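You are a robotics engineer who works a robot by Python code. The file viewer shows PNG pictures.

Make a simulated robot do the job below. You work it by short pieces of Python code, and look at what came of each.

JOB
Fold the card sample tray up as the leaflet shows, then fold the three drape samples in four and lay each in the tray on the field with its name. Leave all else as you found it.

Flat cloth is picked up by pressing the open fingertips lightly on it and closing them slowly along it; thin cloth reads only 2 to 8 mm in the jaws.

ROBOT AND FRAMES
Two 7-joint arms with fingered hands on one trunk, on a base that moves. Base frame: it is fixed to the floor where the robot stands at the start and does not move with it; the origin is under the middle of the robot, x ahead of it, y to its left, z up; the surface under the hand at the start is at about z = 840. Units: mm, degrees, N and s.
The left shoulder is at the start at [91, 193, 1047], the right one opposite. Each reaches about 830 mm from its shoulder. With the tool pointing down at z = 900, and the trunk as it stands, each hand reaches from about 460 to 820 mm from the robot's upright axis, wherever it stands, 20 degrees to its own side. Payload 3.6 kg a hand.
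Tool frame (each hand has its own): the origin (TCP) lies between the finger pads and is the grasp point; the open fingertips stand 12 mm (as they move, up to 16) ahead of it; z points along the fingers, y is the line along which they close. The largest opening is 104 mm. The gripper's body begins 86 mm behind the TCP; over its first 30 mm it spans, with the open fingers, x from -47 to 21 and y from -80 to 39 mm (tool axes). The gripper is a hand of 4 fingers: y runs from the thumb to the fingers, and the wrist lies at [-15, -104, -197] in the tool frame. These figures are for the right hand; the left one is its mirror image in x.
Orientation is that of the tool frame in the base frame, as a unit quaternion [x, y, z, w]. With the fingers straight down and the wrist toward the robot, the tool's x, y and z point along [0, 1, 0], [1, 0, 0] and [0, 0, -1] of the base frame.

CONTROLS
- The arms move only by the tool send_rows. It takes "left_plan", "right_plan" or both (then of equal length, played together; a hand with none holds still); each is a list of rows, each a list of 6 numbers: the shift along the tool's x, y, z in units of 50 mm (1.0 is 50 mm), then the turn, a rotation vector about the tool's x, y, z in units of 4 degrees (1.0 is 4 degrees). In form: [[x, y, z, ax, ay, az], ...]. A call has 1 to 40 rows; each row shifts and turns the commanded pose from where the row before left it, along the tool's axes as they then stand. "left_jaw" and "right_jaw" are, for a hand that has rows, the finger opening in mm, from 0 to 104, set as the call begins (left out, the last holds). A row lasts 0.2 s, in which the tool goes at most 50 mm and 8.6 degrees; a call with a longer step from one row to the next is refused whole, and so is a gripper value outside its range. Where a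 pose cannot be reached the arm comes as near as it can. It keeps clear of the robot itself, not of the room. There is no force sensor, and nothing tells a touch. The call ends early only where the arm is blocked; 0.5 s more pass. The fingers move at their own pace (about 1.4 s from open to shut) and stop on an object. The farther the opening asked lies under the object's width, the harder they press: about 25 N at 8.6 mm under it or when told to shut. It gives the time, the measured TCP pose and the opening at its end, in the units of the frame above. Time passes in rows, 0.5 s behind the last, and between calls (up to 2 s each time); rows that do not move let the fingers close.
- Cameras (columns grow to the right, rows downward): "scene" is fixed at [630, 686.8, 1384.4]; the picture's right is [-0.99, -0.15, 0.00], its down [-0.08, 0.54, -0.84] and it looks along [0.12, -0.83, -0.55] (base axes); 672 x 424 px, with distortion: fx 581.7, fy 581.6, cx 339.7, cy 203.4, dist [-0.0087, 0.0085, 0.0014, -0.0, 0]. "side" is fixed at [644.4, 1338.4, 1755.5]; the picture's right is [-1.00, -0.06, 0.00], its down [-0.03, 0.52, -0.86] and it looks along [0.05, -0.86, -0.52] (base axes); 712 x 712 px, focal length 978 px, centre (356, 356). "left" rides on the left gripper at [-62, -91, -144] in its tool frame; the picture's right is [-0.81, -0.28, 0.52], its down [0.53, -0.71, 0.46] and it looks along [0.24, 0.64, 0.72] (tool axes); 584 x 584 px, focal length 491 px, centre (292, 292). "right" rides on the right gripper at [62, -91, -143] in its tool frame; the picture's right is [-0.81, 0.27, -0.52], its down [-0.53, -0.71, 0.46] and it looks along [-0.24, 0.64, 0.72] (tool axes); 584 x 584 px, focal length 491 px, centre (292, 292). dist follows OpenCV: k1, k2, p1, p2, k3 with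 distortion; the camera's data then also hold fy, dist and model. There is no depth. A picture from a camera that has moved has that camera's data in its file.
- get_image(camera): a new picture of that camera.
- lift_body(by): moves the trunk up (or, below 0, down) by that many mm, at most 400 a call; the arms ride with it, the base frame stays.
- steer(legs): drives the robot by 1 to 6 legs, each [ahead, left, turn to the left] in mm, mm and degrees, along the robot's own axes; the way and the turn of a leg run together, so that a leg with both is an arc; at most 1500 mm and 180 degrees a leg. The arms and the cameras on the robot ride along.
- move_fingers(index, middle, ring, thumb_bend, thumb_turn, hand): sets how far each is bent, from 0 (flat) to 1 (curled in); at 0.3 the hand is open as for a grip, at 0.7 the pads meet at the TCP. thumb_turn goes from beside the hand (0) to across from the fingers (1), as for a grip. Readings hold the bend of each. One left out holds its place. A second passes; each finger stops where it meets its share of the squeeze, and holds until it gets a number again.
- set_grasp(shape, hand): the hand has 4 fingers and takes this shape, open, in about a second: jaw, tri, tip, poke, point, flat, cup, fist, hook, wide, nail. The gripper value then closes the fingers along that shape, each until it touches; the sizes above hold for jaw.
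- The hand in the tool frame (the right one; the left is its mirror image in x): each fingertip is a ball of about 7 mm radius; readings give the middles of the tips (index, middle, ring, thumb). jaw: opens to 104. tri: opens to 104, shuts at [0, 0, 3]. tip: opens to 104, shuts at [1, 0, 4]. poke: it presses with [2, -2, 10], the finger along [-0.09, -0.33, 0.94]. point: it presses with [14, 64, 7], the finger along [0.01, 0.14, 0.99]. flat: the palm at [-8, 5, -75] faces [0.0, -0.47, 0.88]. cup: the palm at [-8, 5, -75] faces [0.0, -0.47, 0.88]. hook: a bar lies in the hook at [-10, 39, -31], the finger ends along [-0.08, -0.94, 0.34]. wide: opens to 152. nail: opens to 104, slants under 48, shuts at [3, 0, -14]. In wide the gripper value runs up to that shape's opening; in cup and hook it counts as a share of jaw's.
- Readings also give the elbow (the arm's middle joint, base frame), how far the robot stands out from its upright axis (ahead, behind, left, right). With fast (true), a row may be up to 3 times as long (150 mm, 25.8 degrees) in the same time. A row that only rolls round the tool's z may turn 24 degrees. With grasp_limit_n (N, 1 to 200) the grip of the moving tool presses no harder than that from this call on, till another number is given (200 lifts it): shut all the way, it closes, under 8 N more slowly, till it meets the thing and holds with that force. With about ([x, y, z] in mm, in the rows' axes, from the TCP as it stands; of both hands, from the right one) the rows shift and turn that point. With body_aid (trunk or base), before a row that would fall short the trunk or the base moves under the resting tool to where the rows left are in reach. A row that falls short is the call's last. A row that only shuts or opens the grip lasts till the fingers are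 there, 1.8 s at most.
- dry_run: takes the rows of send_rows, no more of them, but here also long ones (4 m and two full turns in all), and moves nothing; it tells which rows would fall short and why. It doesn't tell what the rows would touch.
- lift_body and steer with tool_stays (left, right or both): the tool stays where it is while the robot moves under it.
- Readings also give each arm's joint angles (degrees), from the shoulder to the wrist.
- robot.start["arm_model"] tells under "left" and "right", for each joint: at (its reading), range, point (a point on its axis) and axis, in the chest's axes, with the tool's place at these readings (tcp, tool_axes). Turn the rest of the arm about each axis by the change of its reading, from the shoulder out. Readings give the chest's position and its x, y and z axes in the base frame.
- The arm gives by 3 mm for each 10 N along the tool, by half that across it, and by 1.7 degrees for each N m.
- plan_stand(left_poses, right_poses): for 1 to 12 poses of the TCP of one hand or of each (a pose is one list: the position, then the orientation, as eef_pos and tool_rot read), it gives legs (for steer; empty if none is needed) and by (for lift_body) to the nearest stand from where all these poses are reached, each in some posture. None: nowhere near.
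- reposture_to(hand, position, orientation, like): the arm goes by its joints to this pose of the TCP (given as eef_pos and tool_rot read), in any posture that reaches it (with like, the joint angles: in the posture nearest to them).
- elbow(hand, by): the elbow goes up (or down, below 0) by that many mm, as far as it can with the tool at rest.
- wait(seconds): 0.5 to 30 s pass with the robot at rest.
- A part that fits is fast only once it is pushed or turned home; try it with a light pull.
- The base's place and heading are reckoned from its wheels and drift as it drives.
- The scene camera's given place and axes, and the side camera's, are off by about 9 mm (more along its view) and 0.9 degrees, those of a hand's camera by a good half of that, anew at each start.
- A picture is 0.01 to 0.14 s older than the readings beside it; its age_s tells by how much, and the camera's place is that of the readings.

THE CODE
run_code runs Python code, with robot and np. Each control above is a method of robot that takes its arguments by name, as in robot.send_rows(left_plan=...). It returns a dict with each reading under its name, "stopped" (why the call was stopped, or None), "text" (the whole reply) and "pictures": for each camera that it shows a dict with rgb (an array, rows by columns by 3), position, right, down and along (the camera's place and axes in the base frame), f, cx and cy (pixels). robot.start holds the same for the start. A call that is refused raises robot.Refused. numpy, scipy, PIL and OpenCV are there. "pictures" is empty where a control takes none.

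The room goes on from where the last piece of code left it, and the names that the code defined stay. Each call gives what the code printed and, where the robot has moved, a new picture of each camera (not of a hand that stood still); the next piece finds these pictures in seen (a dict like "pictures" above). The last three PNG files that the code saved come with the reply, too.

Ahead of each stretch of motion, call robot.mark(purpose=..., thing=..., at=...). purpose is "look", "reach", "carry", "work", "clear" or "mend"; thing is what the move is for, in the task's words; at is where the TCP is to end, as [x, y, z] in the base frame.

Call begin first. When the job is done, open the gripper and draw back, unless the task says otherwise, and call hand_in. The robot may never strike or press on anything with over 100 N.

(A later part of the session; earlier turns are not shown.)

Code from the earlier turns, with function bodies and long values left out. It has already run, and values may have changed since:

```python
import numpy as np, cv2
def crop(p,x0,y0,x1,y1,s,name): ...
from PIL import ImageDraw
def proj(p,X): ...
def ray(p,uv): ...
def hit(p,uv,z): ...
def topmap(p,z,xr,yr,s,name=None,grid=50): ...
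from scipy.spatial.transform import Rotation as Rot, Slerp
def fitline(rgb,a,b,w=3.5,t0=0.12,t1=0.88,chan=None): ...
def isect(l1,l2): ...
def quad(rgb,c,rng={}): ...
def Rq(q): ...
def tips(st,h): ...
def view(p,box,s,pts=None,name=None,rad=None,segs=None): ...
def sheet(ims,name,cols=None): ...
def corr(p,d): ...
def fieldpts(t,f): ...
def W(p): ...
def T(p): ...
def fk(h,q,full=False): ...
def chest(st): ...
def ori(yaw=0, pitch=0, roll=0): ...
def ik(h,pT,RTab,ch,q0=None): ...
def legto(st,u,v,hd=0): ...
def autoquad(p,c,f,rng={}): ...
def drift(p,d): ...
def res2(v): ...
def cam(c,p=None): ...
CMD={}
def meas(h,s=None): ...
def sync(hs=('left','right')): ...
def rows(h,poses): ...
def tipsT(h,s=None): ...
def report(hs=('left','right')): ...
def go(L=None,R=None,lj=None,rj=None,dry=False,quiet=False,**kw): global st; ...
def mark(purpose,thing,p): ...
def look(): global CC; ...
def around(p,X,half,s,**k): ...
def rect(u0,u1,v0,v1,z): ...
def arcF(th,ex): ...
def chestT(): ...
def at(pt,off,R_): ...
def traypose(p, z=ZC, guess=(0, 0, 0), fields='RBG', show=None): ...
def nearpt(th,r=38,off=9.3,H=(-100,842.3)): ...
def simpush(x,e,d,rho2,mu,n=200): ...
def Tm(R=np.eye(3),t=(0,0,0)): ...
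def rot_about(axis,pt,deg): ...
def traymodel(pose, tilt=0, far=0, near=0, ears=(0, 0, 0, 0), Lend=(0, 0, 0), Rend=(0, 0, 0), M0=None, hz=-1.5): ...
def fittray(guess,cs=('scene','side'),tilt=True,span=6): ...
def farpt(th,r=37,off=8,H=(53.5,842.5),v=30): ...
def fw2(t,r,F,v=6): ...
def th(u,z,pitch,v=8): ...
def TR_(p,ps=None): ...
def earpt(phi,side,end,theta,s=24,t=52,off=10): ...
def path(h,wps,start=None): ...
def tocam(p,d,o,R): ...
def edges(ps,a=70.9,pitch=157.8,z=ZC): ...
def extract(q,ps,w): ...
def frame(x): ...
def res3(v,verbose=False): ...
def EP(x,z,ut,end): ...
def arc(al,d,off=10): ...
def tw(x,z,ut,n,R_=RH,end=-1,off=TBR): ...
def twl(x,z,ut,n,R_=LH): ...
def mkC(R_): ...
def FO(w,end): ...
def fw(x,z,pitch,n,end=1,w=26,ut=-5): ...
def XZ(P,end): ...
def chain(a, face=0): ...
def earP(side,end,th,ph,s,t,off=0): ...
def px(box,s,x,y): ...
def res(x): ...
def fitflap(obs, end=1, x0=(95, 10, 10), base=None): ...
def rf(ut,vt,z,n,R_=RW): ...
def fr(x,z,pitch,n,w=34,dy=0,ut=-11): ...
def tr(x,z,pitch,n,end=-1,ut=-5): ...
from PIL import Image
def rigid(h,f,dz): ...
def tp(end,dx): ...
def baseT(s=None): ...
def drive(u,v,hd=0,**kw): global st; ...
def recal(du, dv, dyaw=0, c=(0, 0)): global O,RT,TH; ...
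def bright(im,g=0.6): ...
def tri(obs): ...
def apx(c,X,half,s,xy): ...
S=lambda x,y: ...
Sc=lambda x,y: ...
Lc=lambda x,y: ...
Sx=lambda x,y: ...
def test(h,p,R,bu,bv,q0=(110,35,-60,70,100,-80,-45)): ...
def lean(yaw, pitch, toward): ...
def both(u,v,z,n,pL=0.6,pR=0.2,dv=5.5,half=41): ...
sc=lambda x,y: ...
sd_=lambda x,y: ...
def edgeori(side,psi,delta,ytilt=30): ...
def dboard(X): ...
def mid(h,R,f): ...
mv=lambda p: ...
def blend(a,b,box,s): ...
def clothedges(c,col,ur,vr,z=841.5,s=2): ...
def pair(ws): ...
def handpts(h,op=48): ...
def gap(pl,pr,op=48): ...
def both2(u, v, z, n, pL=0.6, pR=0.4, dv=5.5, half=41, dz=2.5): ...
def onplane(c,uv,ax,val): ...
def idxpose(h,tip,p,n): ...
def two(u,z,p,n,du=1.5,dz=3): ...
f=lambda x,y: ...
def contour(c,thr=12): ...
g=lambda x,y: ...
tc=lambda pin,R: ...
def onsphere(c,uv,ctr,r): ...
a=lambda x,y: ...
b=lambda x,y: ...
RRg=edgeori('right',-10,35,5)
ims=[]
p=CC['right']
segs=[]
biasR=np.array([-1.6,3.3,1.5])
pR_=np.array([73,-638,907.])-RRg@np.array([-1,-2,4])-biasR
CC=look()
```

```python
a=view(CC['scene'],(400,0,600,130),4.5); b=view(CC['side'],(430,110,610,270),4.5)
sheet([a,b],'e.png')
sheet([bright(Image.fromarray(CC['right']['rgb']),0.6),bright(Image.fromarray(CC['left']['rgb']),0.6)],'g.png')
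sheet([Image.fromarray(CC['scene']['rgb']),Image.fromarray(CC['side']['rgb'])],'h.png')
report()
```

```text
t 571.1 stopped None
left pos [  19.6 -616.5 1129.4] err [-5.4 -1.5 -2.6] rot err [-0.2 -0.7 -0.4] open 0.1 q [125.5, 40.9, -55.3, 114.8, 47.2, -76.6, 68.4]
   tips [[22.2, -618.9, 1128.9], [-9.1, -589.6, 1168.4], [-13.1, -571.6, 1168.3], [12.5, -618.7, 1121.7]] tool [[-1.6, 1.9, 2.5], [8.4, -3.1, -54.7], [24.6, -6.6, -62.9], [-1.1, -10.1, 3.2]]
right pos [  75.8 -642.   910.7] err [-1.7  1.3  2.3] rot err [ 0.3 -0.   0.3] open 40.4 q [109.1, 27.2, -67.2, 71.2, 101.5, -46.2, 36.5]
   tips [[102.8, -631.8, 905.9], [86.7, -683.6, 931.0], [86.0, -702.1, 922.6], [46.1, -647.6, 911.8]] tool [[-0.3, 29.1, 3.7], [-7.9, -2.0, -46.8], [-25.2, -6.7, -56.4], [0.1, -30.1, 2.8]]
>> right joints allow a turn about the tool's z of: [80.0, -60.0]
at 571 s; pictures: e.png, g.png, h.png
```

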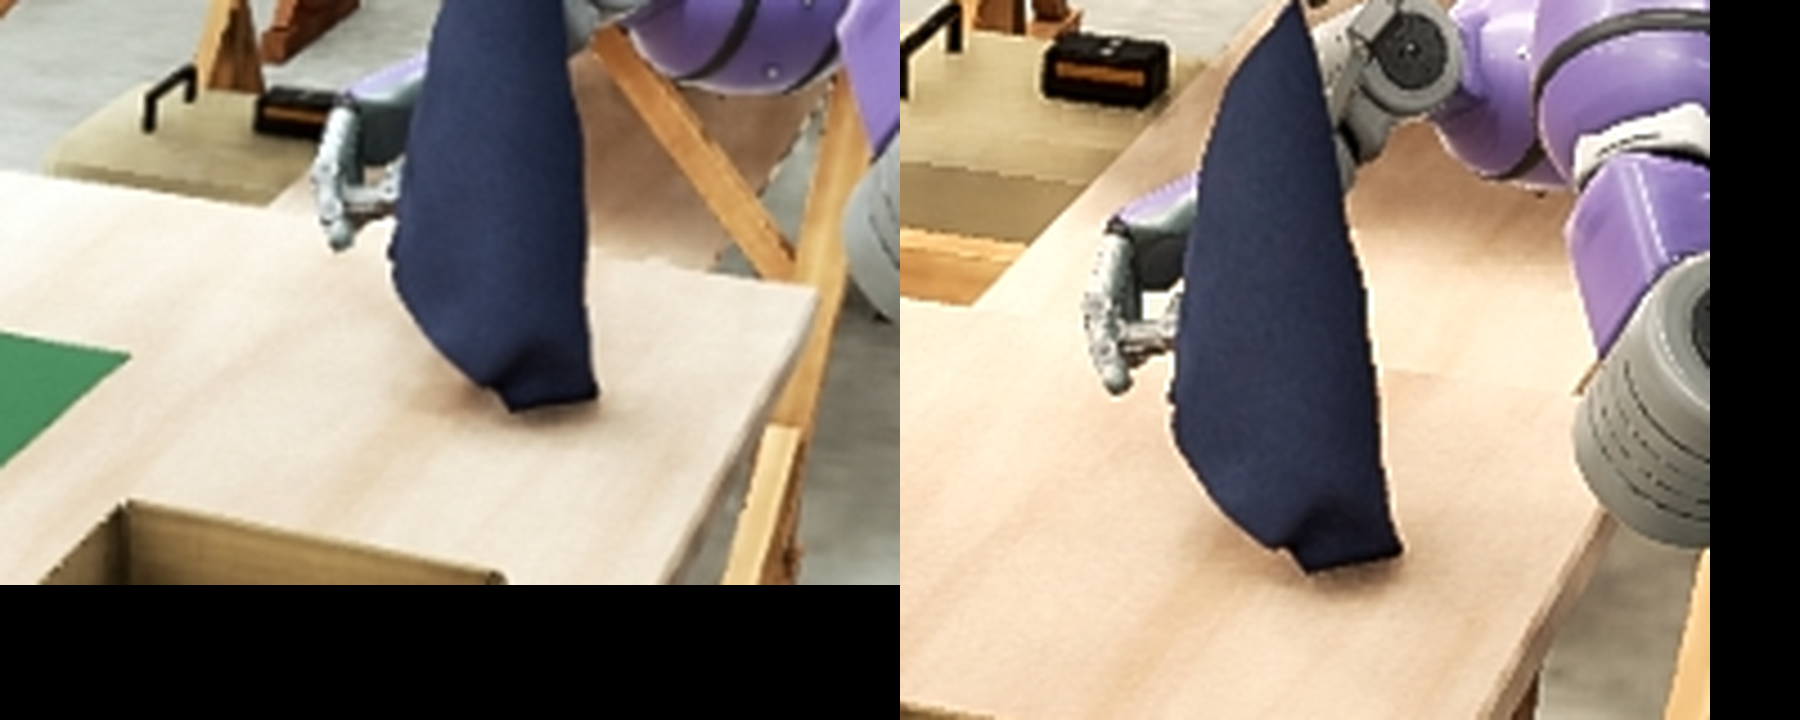

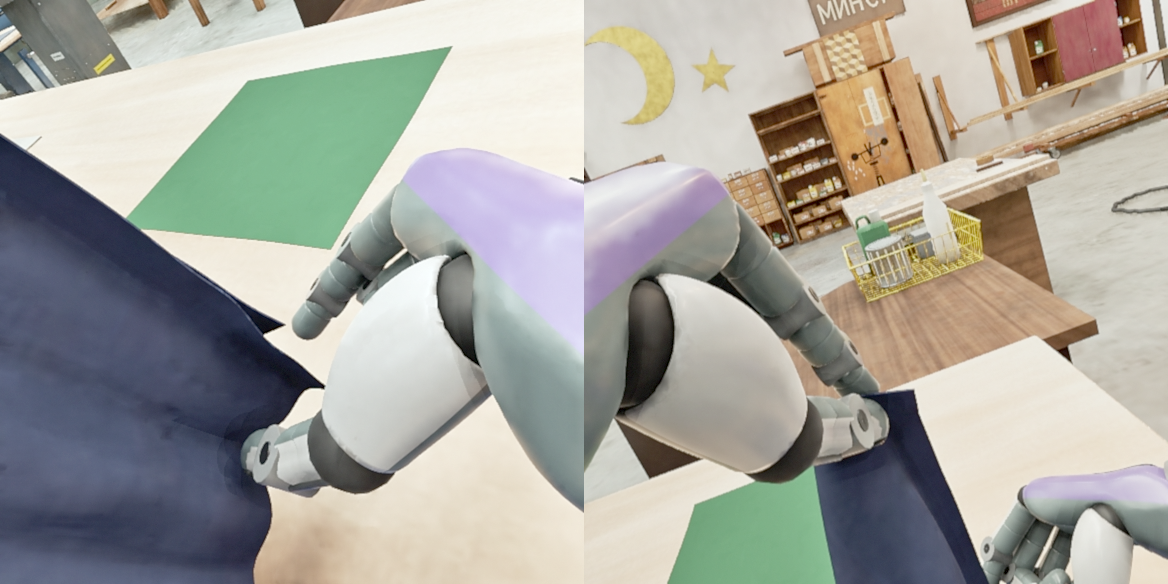

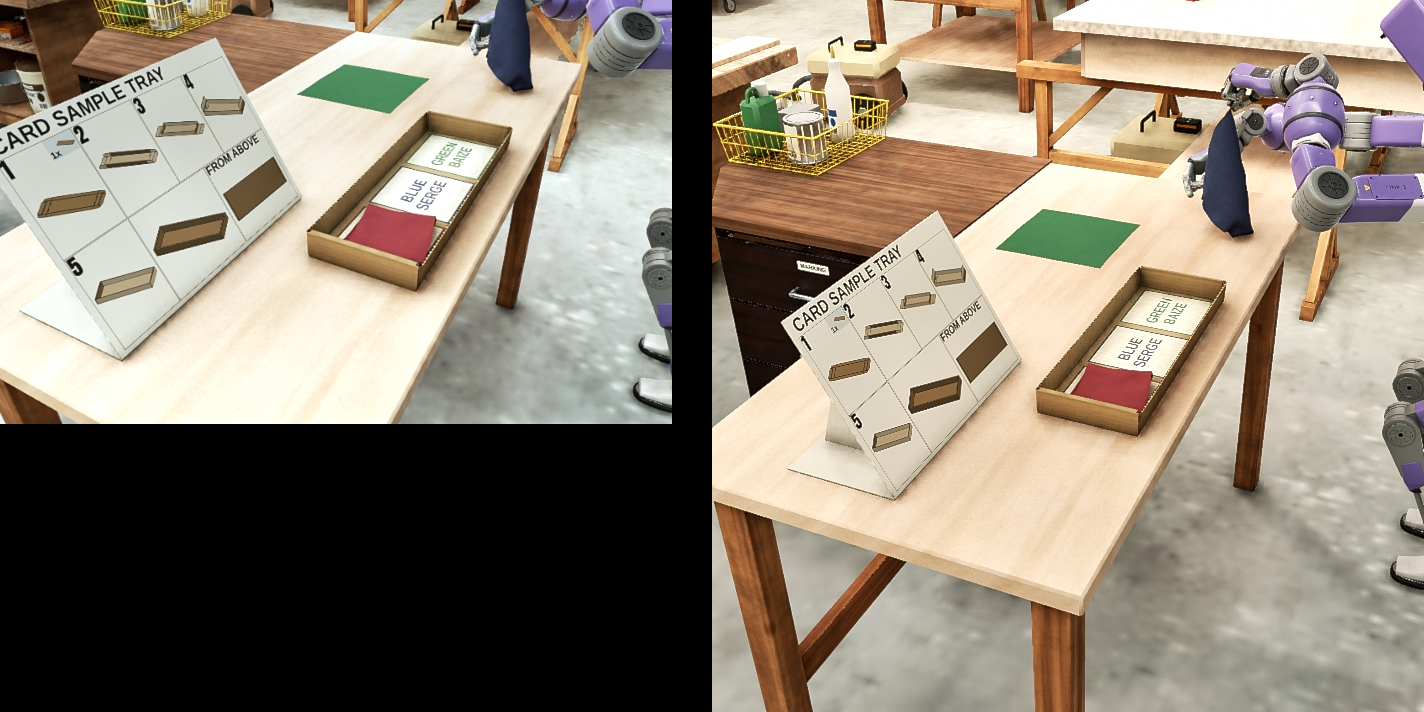

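```python
c=CC['right']
tp=tipsT('right')
pm=meas('right')
pts=[tp[0],tp[3],pm[0]]
a=bright(view(c,(120,200,400,520),3.2,pts=pts),0.45)
a.save('e.png')
print(c['position'])
for uv in [(324,387),(285,325)]:
    d=ray(c,uv); print(uv,d)
    if isinstance(d,tuple): d=d[1]
    for t in range(150,330,15):
        X=c['position']+t*d/np.linalg.norm(d); print(t,X.round(0),np.linalg.norm(X-np.array([17,-619,1125])).round(0))
```

```text
[  18.41255577 -744.6264534  1050.80437406]
(324, 387) [ 0.3209867   0.51059583 -0.79765872]
150 [  67. -668.  931.] 206.0
165 [  71. -660.  919.] 217.0
180 [  76. -653.  907.] 228.0
195 [  81. -645.  895.] 240.0
210 [  86. -637.  883.] 252.0
225 [  91. -630.  871.] 264.0
240 [  95. -622.  859.] 277.0
255 [ 100. -614.  847.] 290.0
270 [ 105. -607.  835.] 303.0
285 [ 110. -599.  823.] 316.0
300 [ 115. -591.  812.] 330.0
315 [ 120. -584.  800.] 343.0
(285, 325) [ 0.38675966  0.598893   -0.70124471]
150 [  76. -655.  946.] 192.0
165 [  82. -646.  935.] 203.0
180 [  88. -637.  925.] 213.0
195 [  94. -628.  914.] 225.0
210 [ 100. -619.  904.] 236.0
225 [ 105. -610.  893.] 248.0
240 [ 111. -601.  883.] 261.0
255 [ 117. -592.  872.] 273.0
270 [ 123. -583.  861.] 286.0
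285 [ 129. -574.  851.] 299.0
300 [ 134. -565.  840.] 313.0
315 [ 140. -556.  830.] 326.0
at 571 s; pictures: e.png
```

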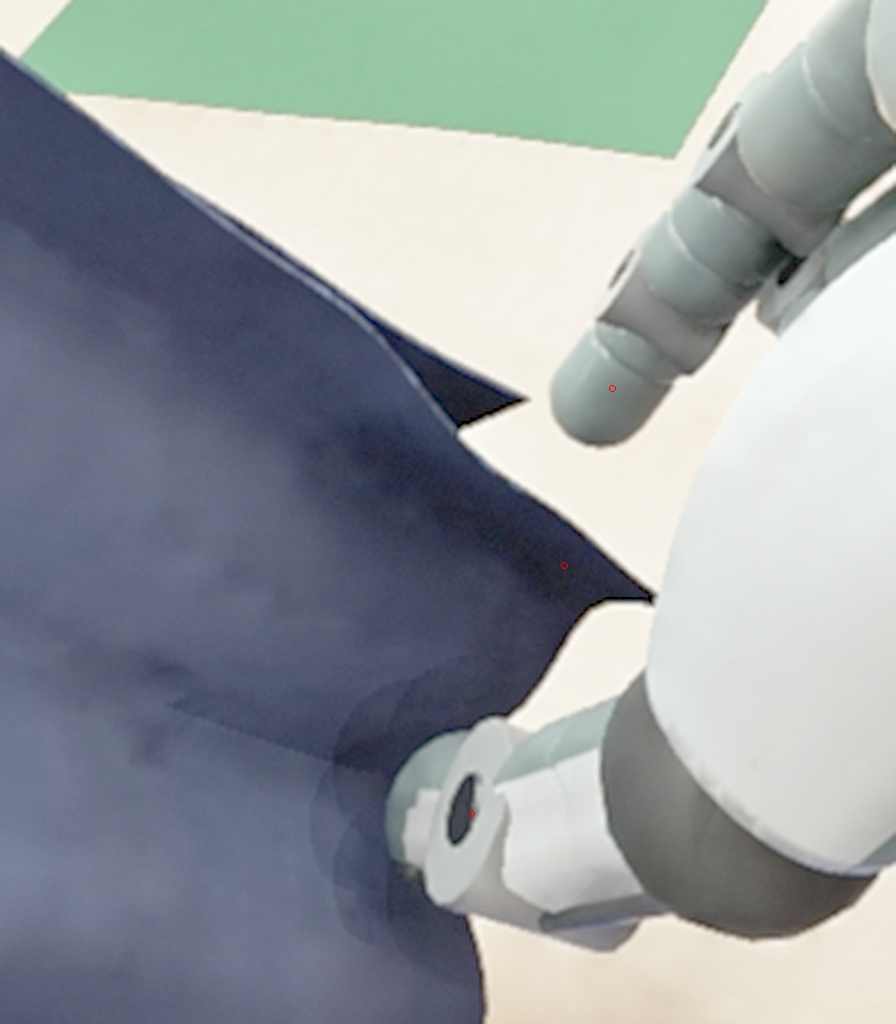

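```python
d=ray(c,(285,325)); P2=[c['position']+t*d for t in range(135,256,15)]
d=ray(c,(324,387)); P1=[c['position']+t*d for t in (180,195,210)]
a=bright(view(CC['scene'],(455,0,545,100),9,pts=P2+P1),0.6); b=bright(view(CC['side'],(460,130,560,240),8.2,pts=P2+P1),0.6)
sheet([a,b],'e.png')
bright(view(CC['left'],(180,360,480,584),4,pts=P2+P1),0.5).save('g.png')
print([proj(CC['left'],np.array([p])).round(0) for p in P2])
```

```text
[array([[442., 582.]]), array([[427., 593.]]), array([[414., 602.]]), array([[401., 612.]]), array([[389., 621.]]), array([[378., 629.]]), array([[367., 637.]]), array([[357., 645.]]), array([[347., 652.]])]
at 571 s; pictures: e.png, g.png
```

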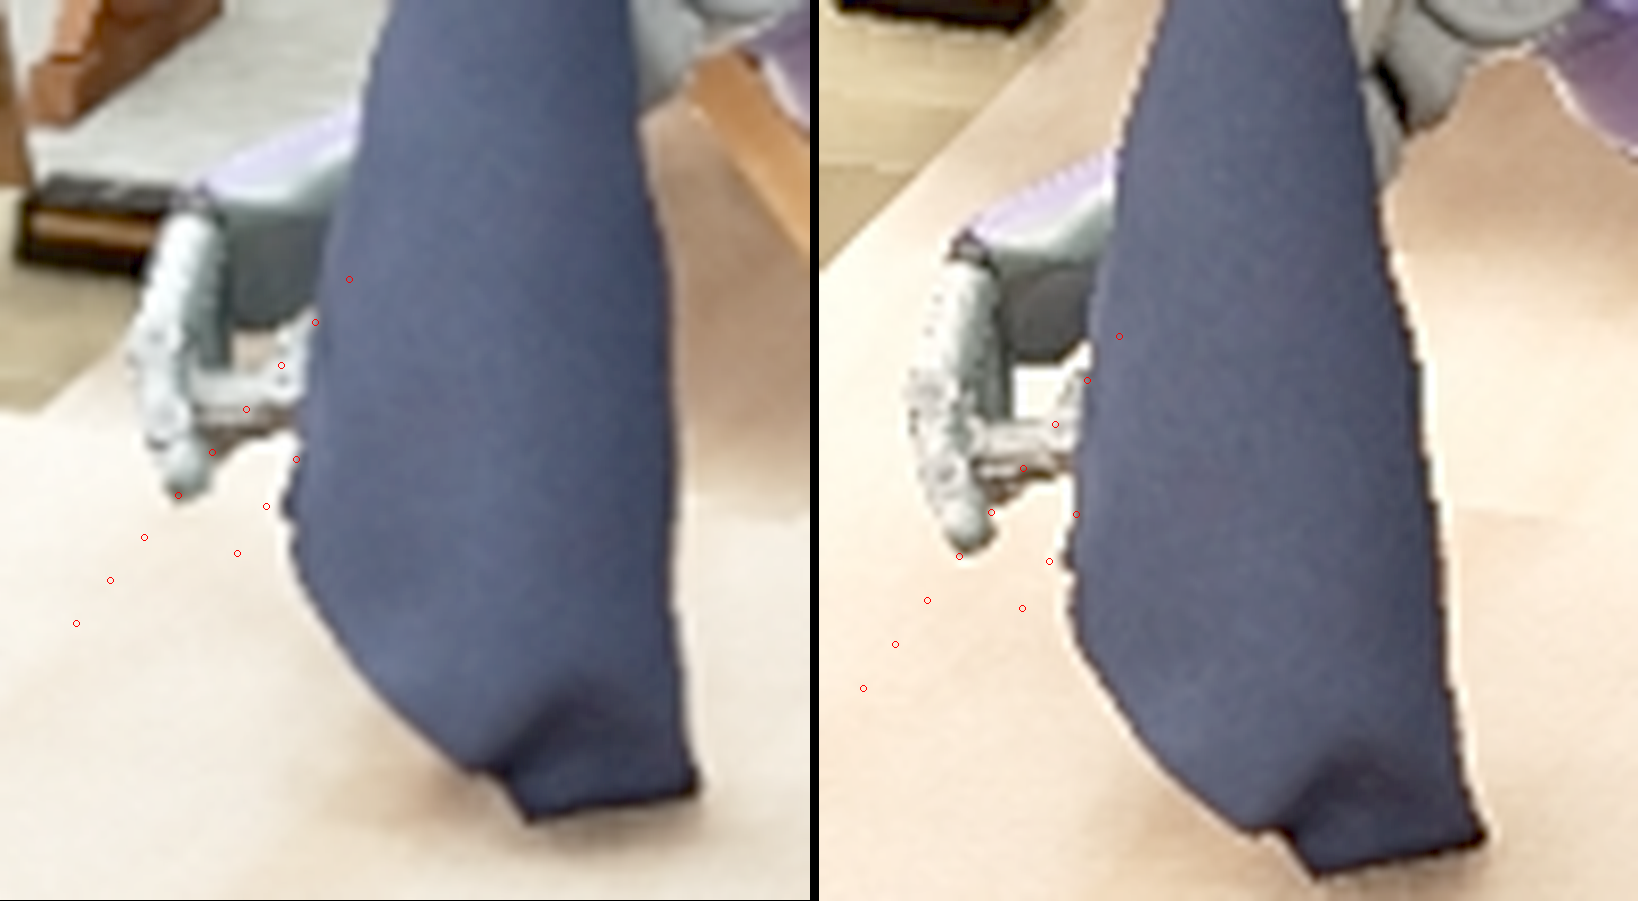

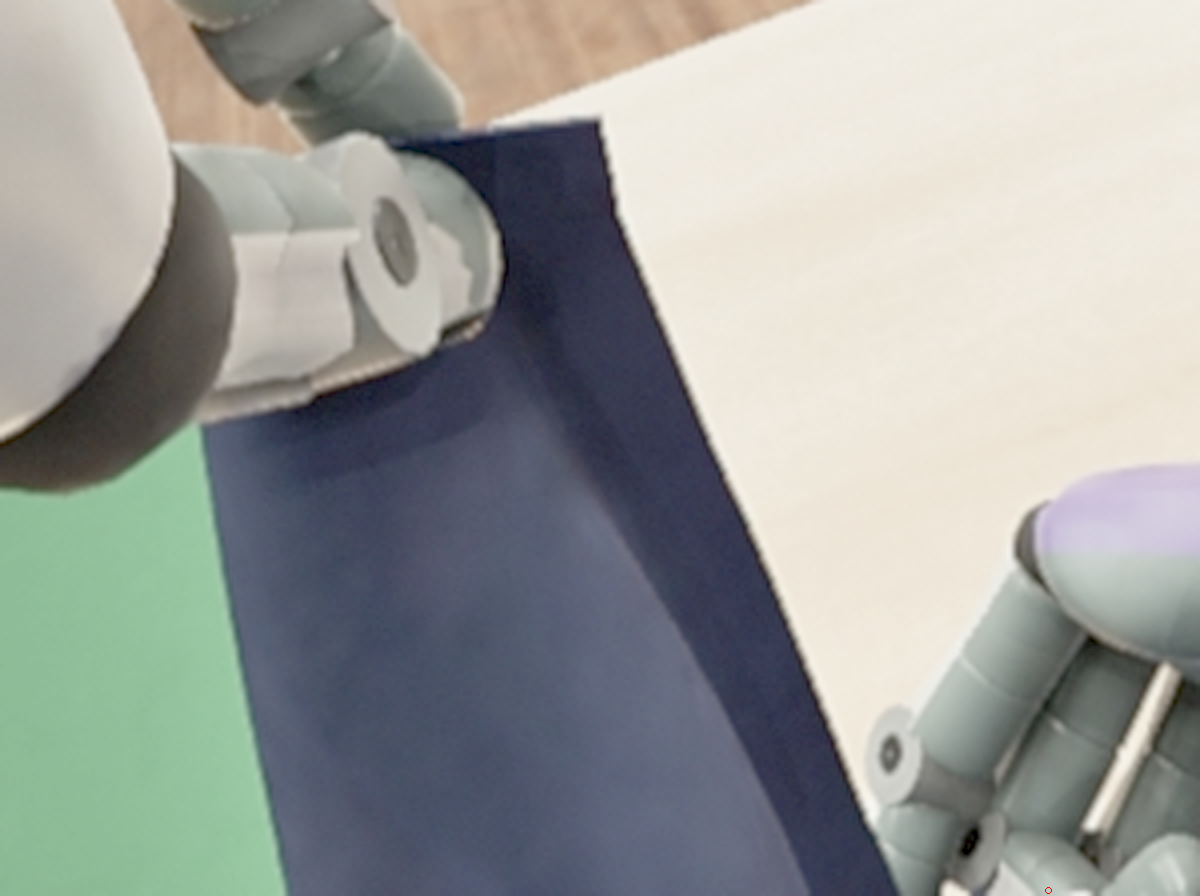

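```python
mark('mend','blue sample',CMD['right'][0])
go(R=[(None,None,7)],rj=0,grasp_limit_n=4)
CC=look()
a=view(CC['scene'],(440,0,560,110),7); b=view(CC['side'],(450,110,580,250),5.5)
sheet([a,b],'e.png')
bright(view(CC['right'],(120,200,400,520),3.0),0.45).save('g.png')
```

```text
t 573.7 stopped None
right pos [  75.8 -641.7  910.7] err [-1.7  1.6  2.3] rot err [ 0.3 -0.   0.3] open 0.1 q [109.1, 27.2, -67.2, 71.2, 101.4, -46.2, 36.5]
   tips [[78.4, -636.8, 909.7], [87.5, -689.9, 935.7], [87.9, -706.5, 926.1], [65.5, -640.3, 908.7]] tool [[1.8, 3.9, 3.7], [-7.9, -3.3, -54.9], [-25.2, -6.4, -62.5], [0.0, -9.3, 4.9]]
>> right joints allow a turn about the tool's z of: [80.0, -60.0]
at 577 s; pictures: scene, right, side, e.png, g.png
```

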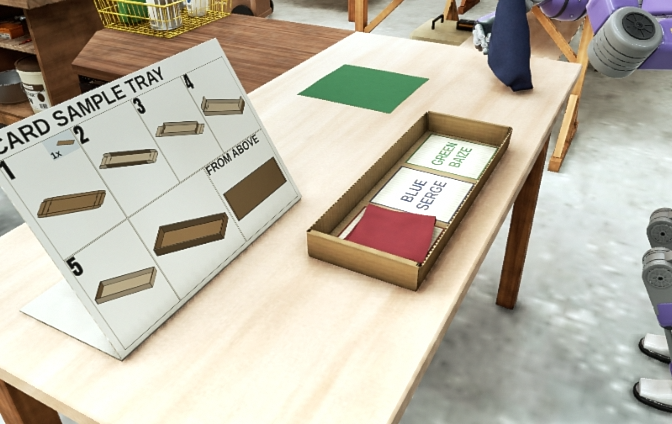

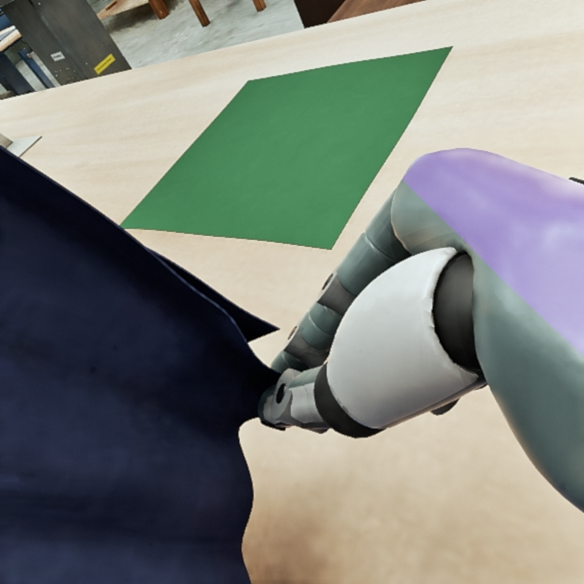

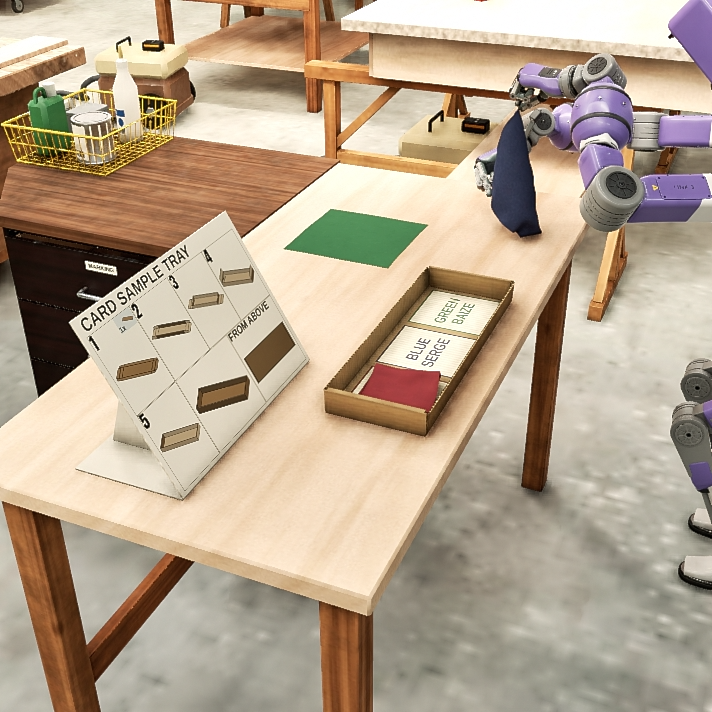

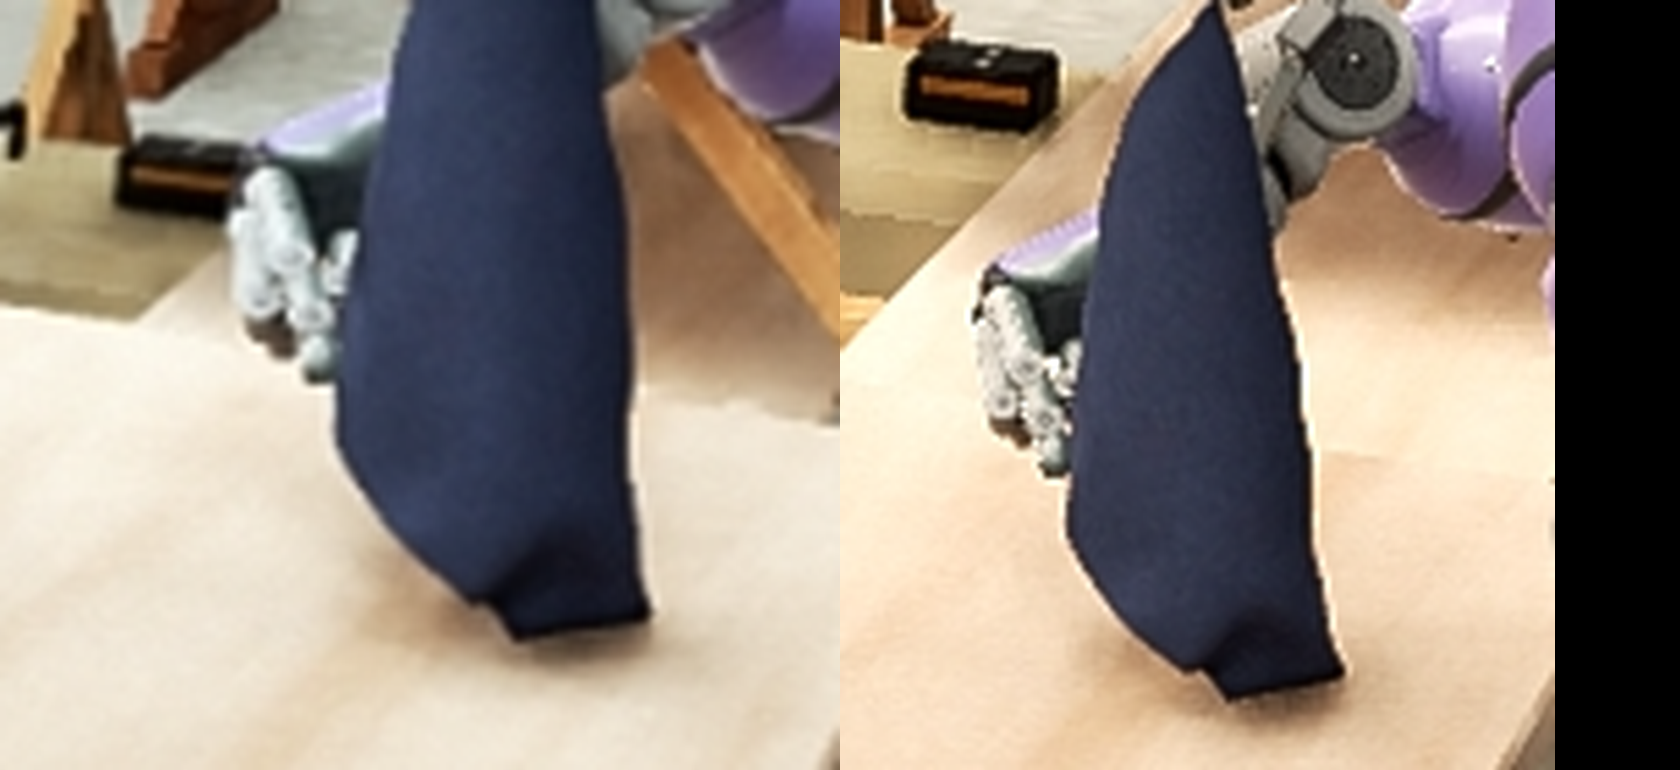

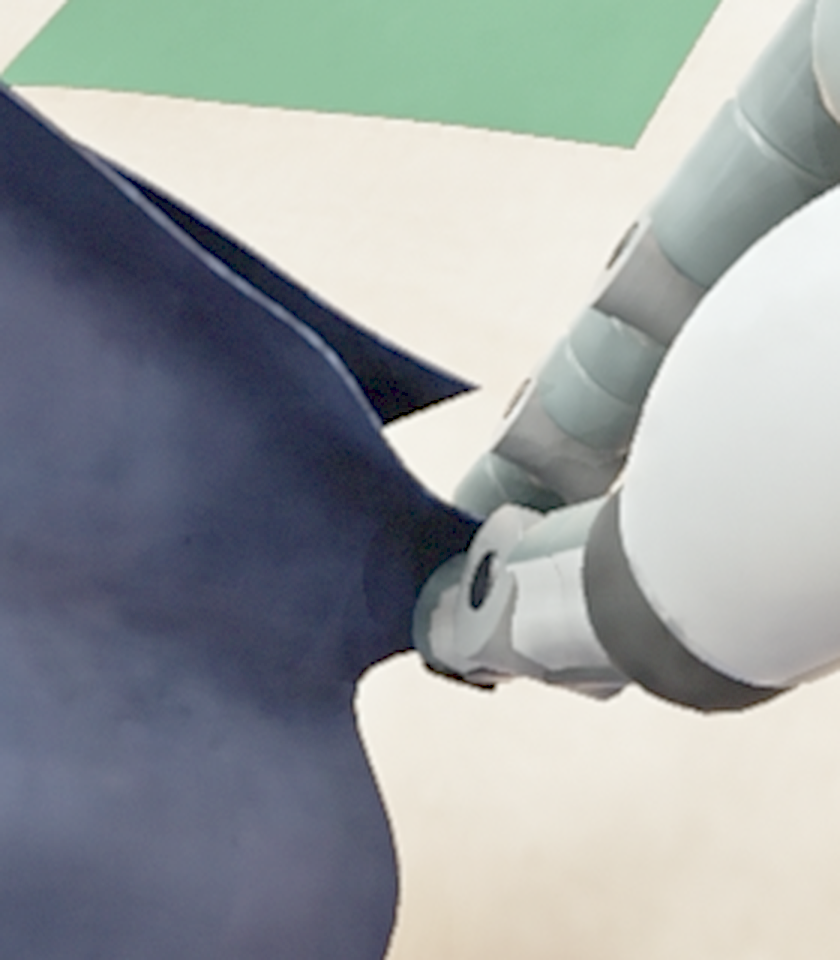

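```python
pL0,RL0=CMD['left']; pR0,RR0=CMD['right']
RLt=ori(0,-8,-28); RRt=ori(0,-8,22)
def pinch(h,pose): # place of the pinch from a commanded pose
    b={'left':np.array([-4.5,-2.5,-2.8]),'right':np.array([-1.6,1.7,2.0])}[h]
    return pose[0]+b+pose[1]@np.array([-1.3 if h=='left' else 0.9,-3.5,3.5])
print(pinch('left',CMD['left']),pinch('right',CMD['right']))
d0=pinch('right',CMD['right'])-pinch('left',CMD['left']); print(np.linalg.norm(d0))
N=16; PL=[];PR=[]
pLt=np.array([95,-572,1112.])
sl=Slerp([0,1],Rot.from_matrix([RL0,RLt])); sr=Slerp([0,1],Rot.from_matrix([RR0,RRt]))
d1=np.array([0,-1.,0]); e0=d0/np.linalg.norm(d0); ang=np.arccos(e0@d1)
for k in range(1,N+1):
    f=k/N; f=0.5*f+0.5*(3*f*f-2*f**3)
    RLk=sl(f).as_matrix(); RRk=sr(f).as_matrix()
    pl=pL0+(pLt-pL0)*f+np.array([0,0,22*np.sin(np.pi*f)])
    e=(np.sin((1-f)*ang)*e0+np.sin(f*ang)*d1)/np.sin(ang)
    D=np.linalg.norm(d0)*(1-f)+214*f-6*np.sin(np.pi*f)
    tgt=pinch('left',(pl,RLk))+e*D
    pr=tgt-(pinch('right',(np.zeros(3),RRk)))
    PL.append((pl,RLk)); PR.append((pr,RRk))
    print(k,pl.round(0),pr.round(0),gap(PL[-1],PR[-1],0).round(0))
r=go(L=PL,R=PR,dry=True)
```

```text
[  19.03907996 -619.91867091 1124.93318108] [  71.53739371 -639.28046982  909.46689687]
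222.61327865967857
1 [  28. -613. 1134.] [  79. -654.  913.] 124.0
2 [  31. -611. 1136.] [  82. -667.  919.] 131.0
3 [  35. -609. 1139.] [  84. -682.  927.] 139.0
4 [  39. -606. 1141.] [  86. -698.  938.] 148.0
5 [  44. -603. 1143.] [  88. -714.  951.] 158.0
6 [  49. -600. 1145.] [  90. -730.  966.] 169.0
7 [  55. -597. 1145.] [  91. -746.  982.] 179.0
8 [  60. -594. 1144.] [  92. -759.  998.] 190.0
9 [  65. -590. 1142.] [  93. -771. 1015.] 196.0
10 [  71. -587. 1138.] [  93. -781. 1032.] 199.0
11 [  76. -584. 1134.] [  93. -788. 1048.] 199.0
12 [  81. -581. 1129.] [  93. -793. 1063.] 200.0
13 [  85. -578. 1124.] [  93. -795. 1077.] 200.0
14 [  89. -576. 1119.] [  93. -796. 1089.] 198.0
15 [  92. -574. 1115.] [  92. -796. 1099.] 194.0
16 [  95. -572. 1112.] [  92. -795. 1108.] 192.0
left rows 16 max step [7.5 2. ]
right rows 16 max step [22.1  3. ]
every row is in reach
left fingertips at the last pose, as now bent (base frame): [[511.0, -755.0, 1109.0], [513.0, -717.0, 1154.0], [516.0, -698.0, 1152.0], [501.0, -749.0, 1106.0]]
right fingertips at the last pose, as now bent (base frame): [[441.0, -955.0, 1106.0], [417.0, -980.0, 1156.0], [408.0, -997.0, 1156.0], [427.0, -952.0, 1103.0]]
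at 581 s; pictures: scene, side
```

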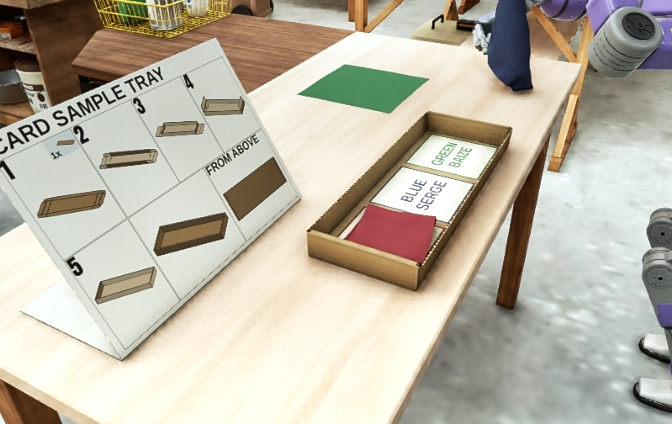

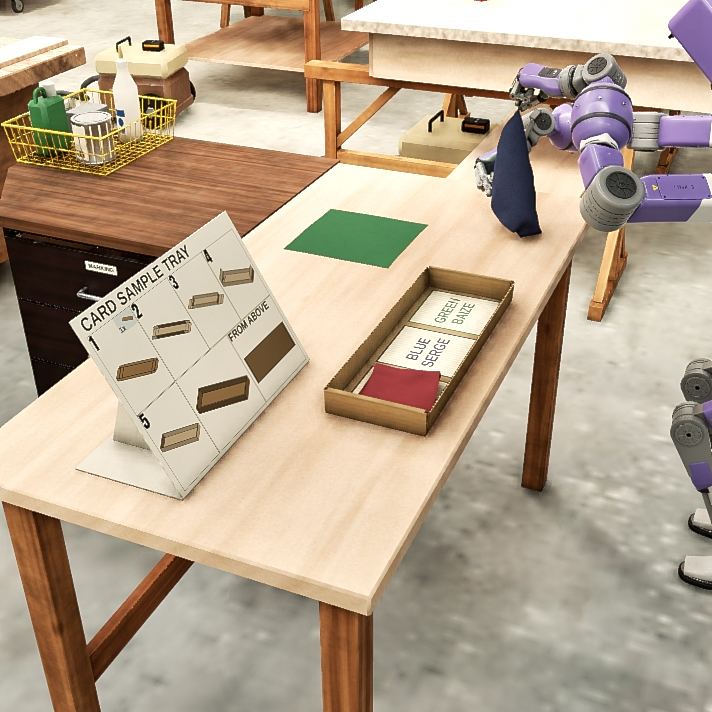

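```python
mark('mend','blue sample',PR[-1][0])
go(L=PL,R=PR)
CC=look()
a=view(CC['scene'],(420,0,560,110),6); b=view(CC['side'],(440,80,580,250),5)
sheet([a,b],'e.png')
sheet([bright(Image.fromarray(CC['left']['rgb']),0.6),bright(Image.fromarray(CC['right']['rgb']),0.6)],'g.png')
```

```text
t 585.6 stopped None
left pos [  89.9 -575.4 1110.2] err [-5.1 -3.4 -1.8] rot err [-0.2 -0.8 -0. ] open 0.1 q [126.3, 34.1, -51.6, 80.1, 70.6, -77.2, 48.4]
   tips [[92.0, -577.9, 1109.1], [80.0, -542.1, 1153.5], [76.6, -524.0, 1152.5], [80.2, -577.8, 1106.4]] tool [[-1.6, 1.9, 2.5], [8.4, -3.1, -54.7], [24.6, -6.6, -62.9], [-1.1, -10.1, 3.2]]
right pos [  90.3 -793.7 1108.5] err [-1.8  1.5  0.9] rot err [ 0.1 -0.1  0.7] open 0.1 q [138.9, 36.9, -71.6, 77.9, 79.8, -71.3, 48.4]
   tips [[94.5, -790.5, 1106.3], [80.6, -821.8, 1155.5], [78.1, -840.0, 1156.6], [79.7, -791.5, 1102.3]] tool [[1.8, 3.9, 3.7], [-7.9, -3.3, -54.9], [-24.2, -5.8, -63.2], [0.4, -11.3, 5.2]]
>> left joints allow a turn about the tool's z of: [80.0, -80.0]
>> right joints allow a turn about the tool's z of: [80.0, -80.0]
at 587 s; pictures: scene, right, left, side, e.png, g.png
```

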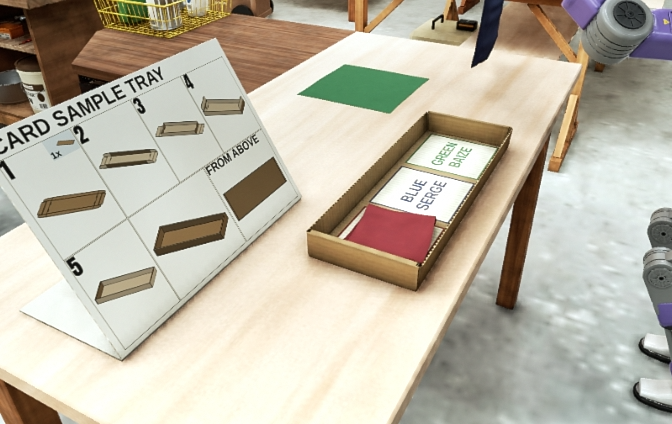

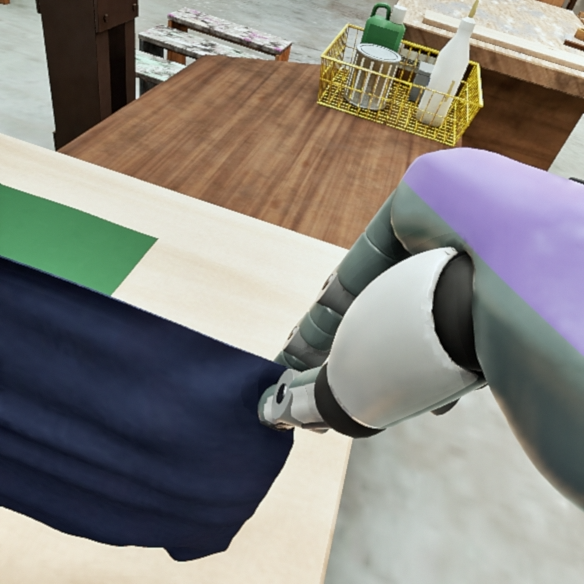

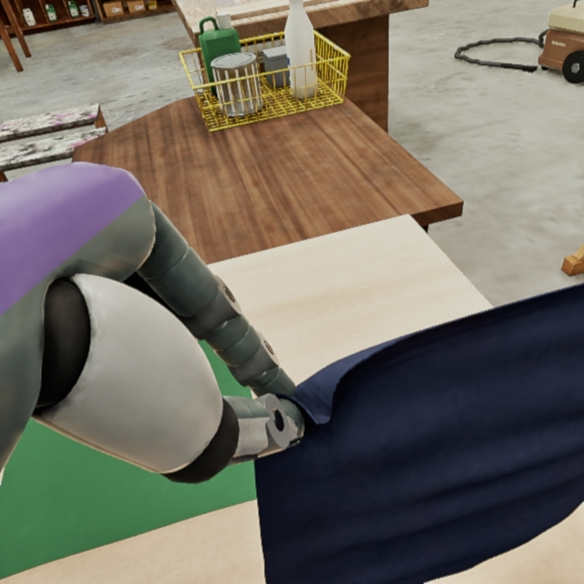

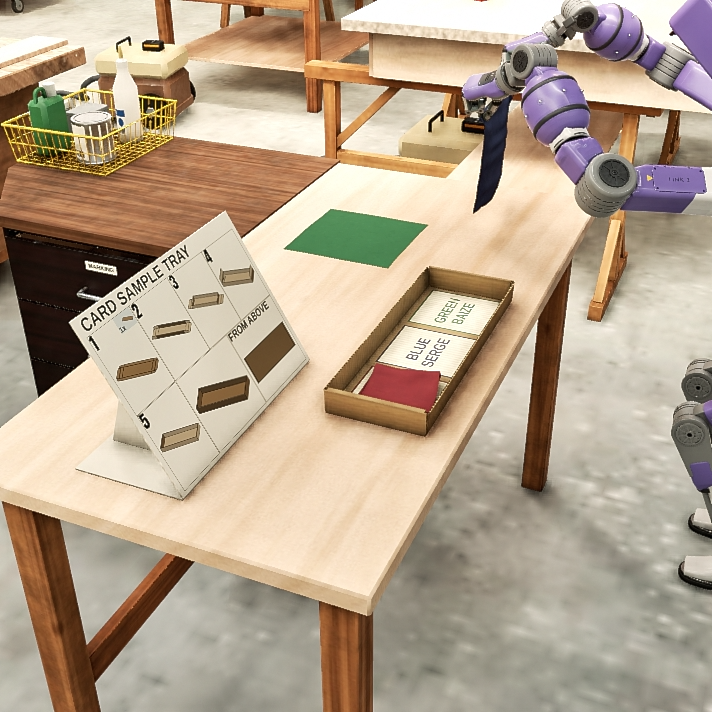

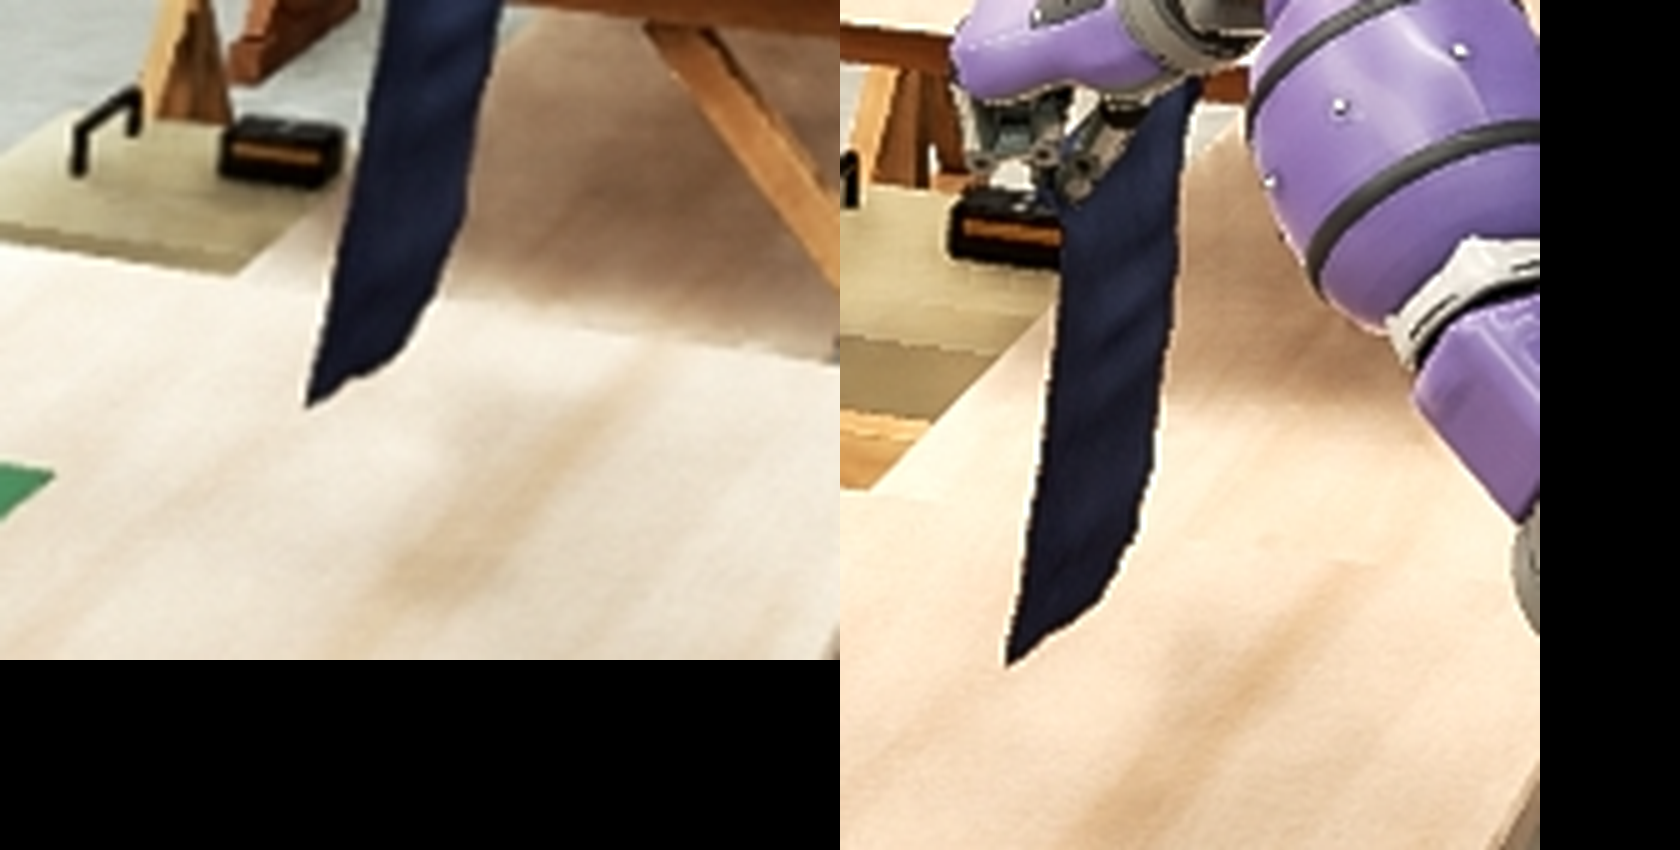

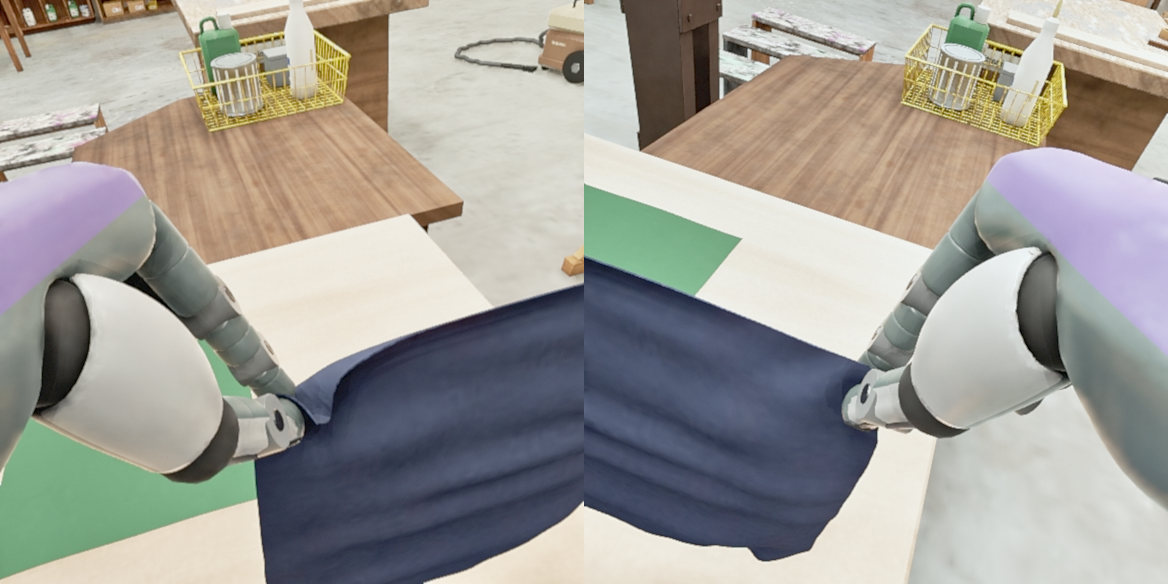

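```python
def frontmap(p,u,vr,zr,s,grid=50):
    zs=np.arange(zr[1],zr[0],-1/s); vs=np.arange(vr[1],vr[0],-1/s)
    Z,V=np.meshgrid(zs,vs,indexing='ij')
    uv=proj(p,np.stack([np.full_like(Z,u),V,Z],-1)).astype(np.float32)
    im=cv2.remap(p['rgb'],uv[...,0],uv[...,1],cv2.INTER_CUBIC)
    I=bright(Image.fromarray(im),0.55); D=ImageDraw.Draw(I,'RGBA')
    for z in range(int(np.ceil(zr[0]/grid)*grid),int(zr[1])+1,grid):
        r=(zr[1]-z)*s; D.line([(0,r),(I.width,r)],fill=(0,255,255,70)); D.text((2,r),str(z),fill=(255,0,255,255))
    for y in range(int(np.ceil(vr[0]/grid)*grid),int(vr[1])+1,grid):
        c=(vr[1]-y)*s; D.line([(c,0),(c,I.height)],fill=(0,255,255,70)); D.text((c+2,2),str(y),fill=(255,0,255,255))
    return I
sheet([frontmap(CC[k],87,(-840,-530),(840,1140),2) for k in ('left','right','scene','side')],'e.png',2)
a=bright(view(CC['right'],(0,380,320,584),4),0.4); a.save('g.png')
sheet([bright(view(CC['scene'],(460,0,520,80),11),0.5),bright(view(CC['side'],(460,120,520,220),9),0.5)],'h.png')
print(tri([(CC['scene'],(471,67.5)),(CC['side'],(473.2,213))]))
```

```text
(array([  88.5, -560.4,  889.9]), [0.0, 0.0])
at 587 s; pictures: e.png, g.png, h.png
```

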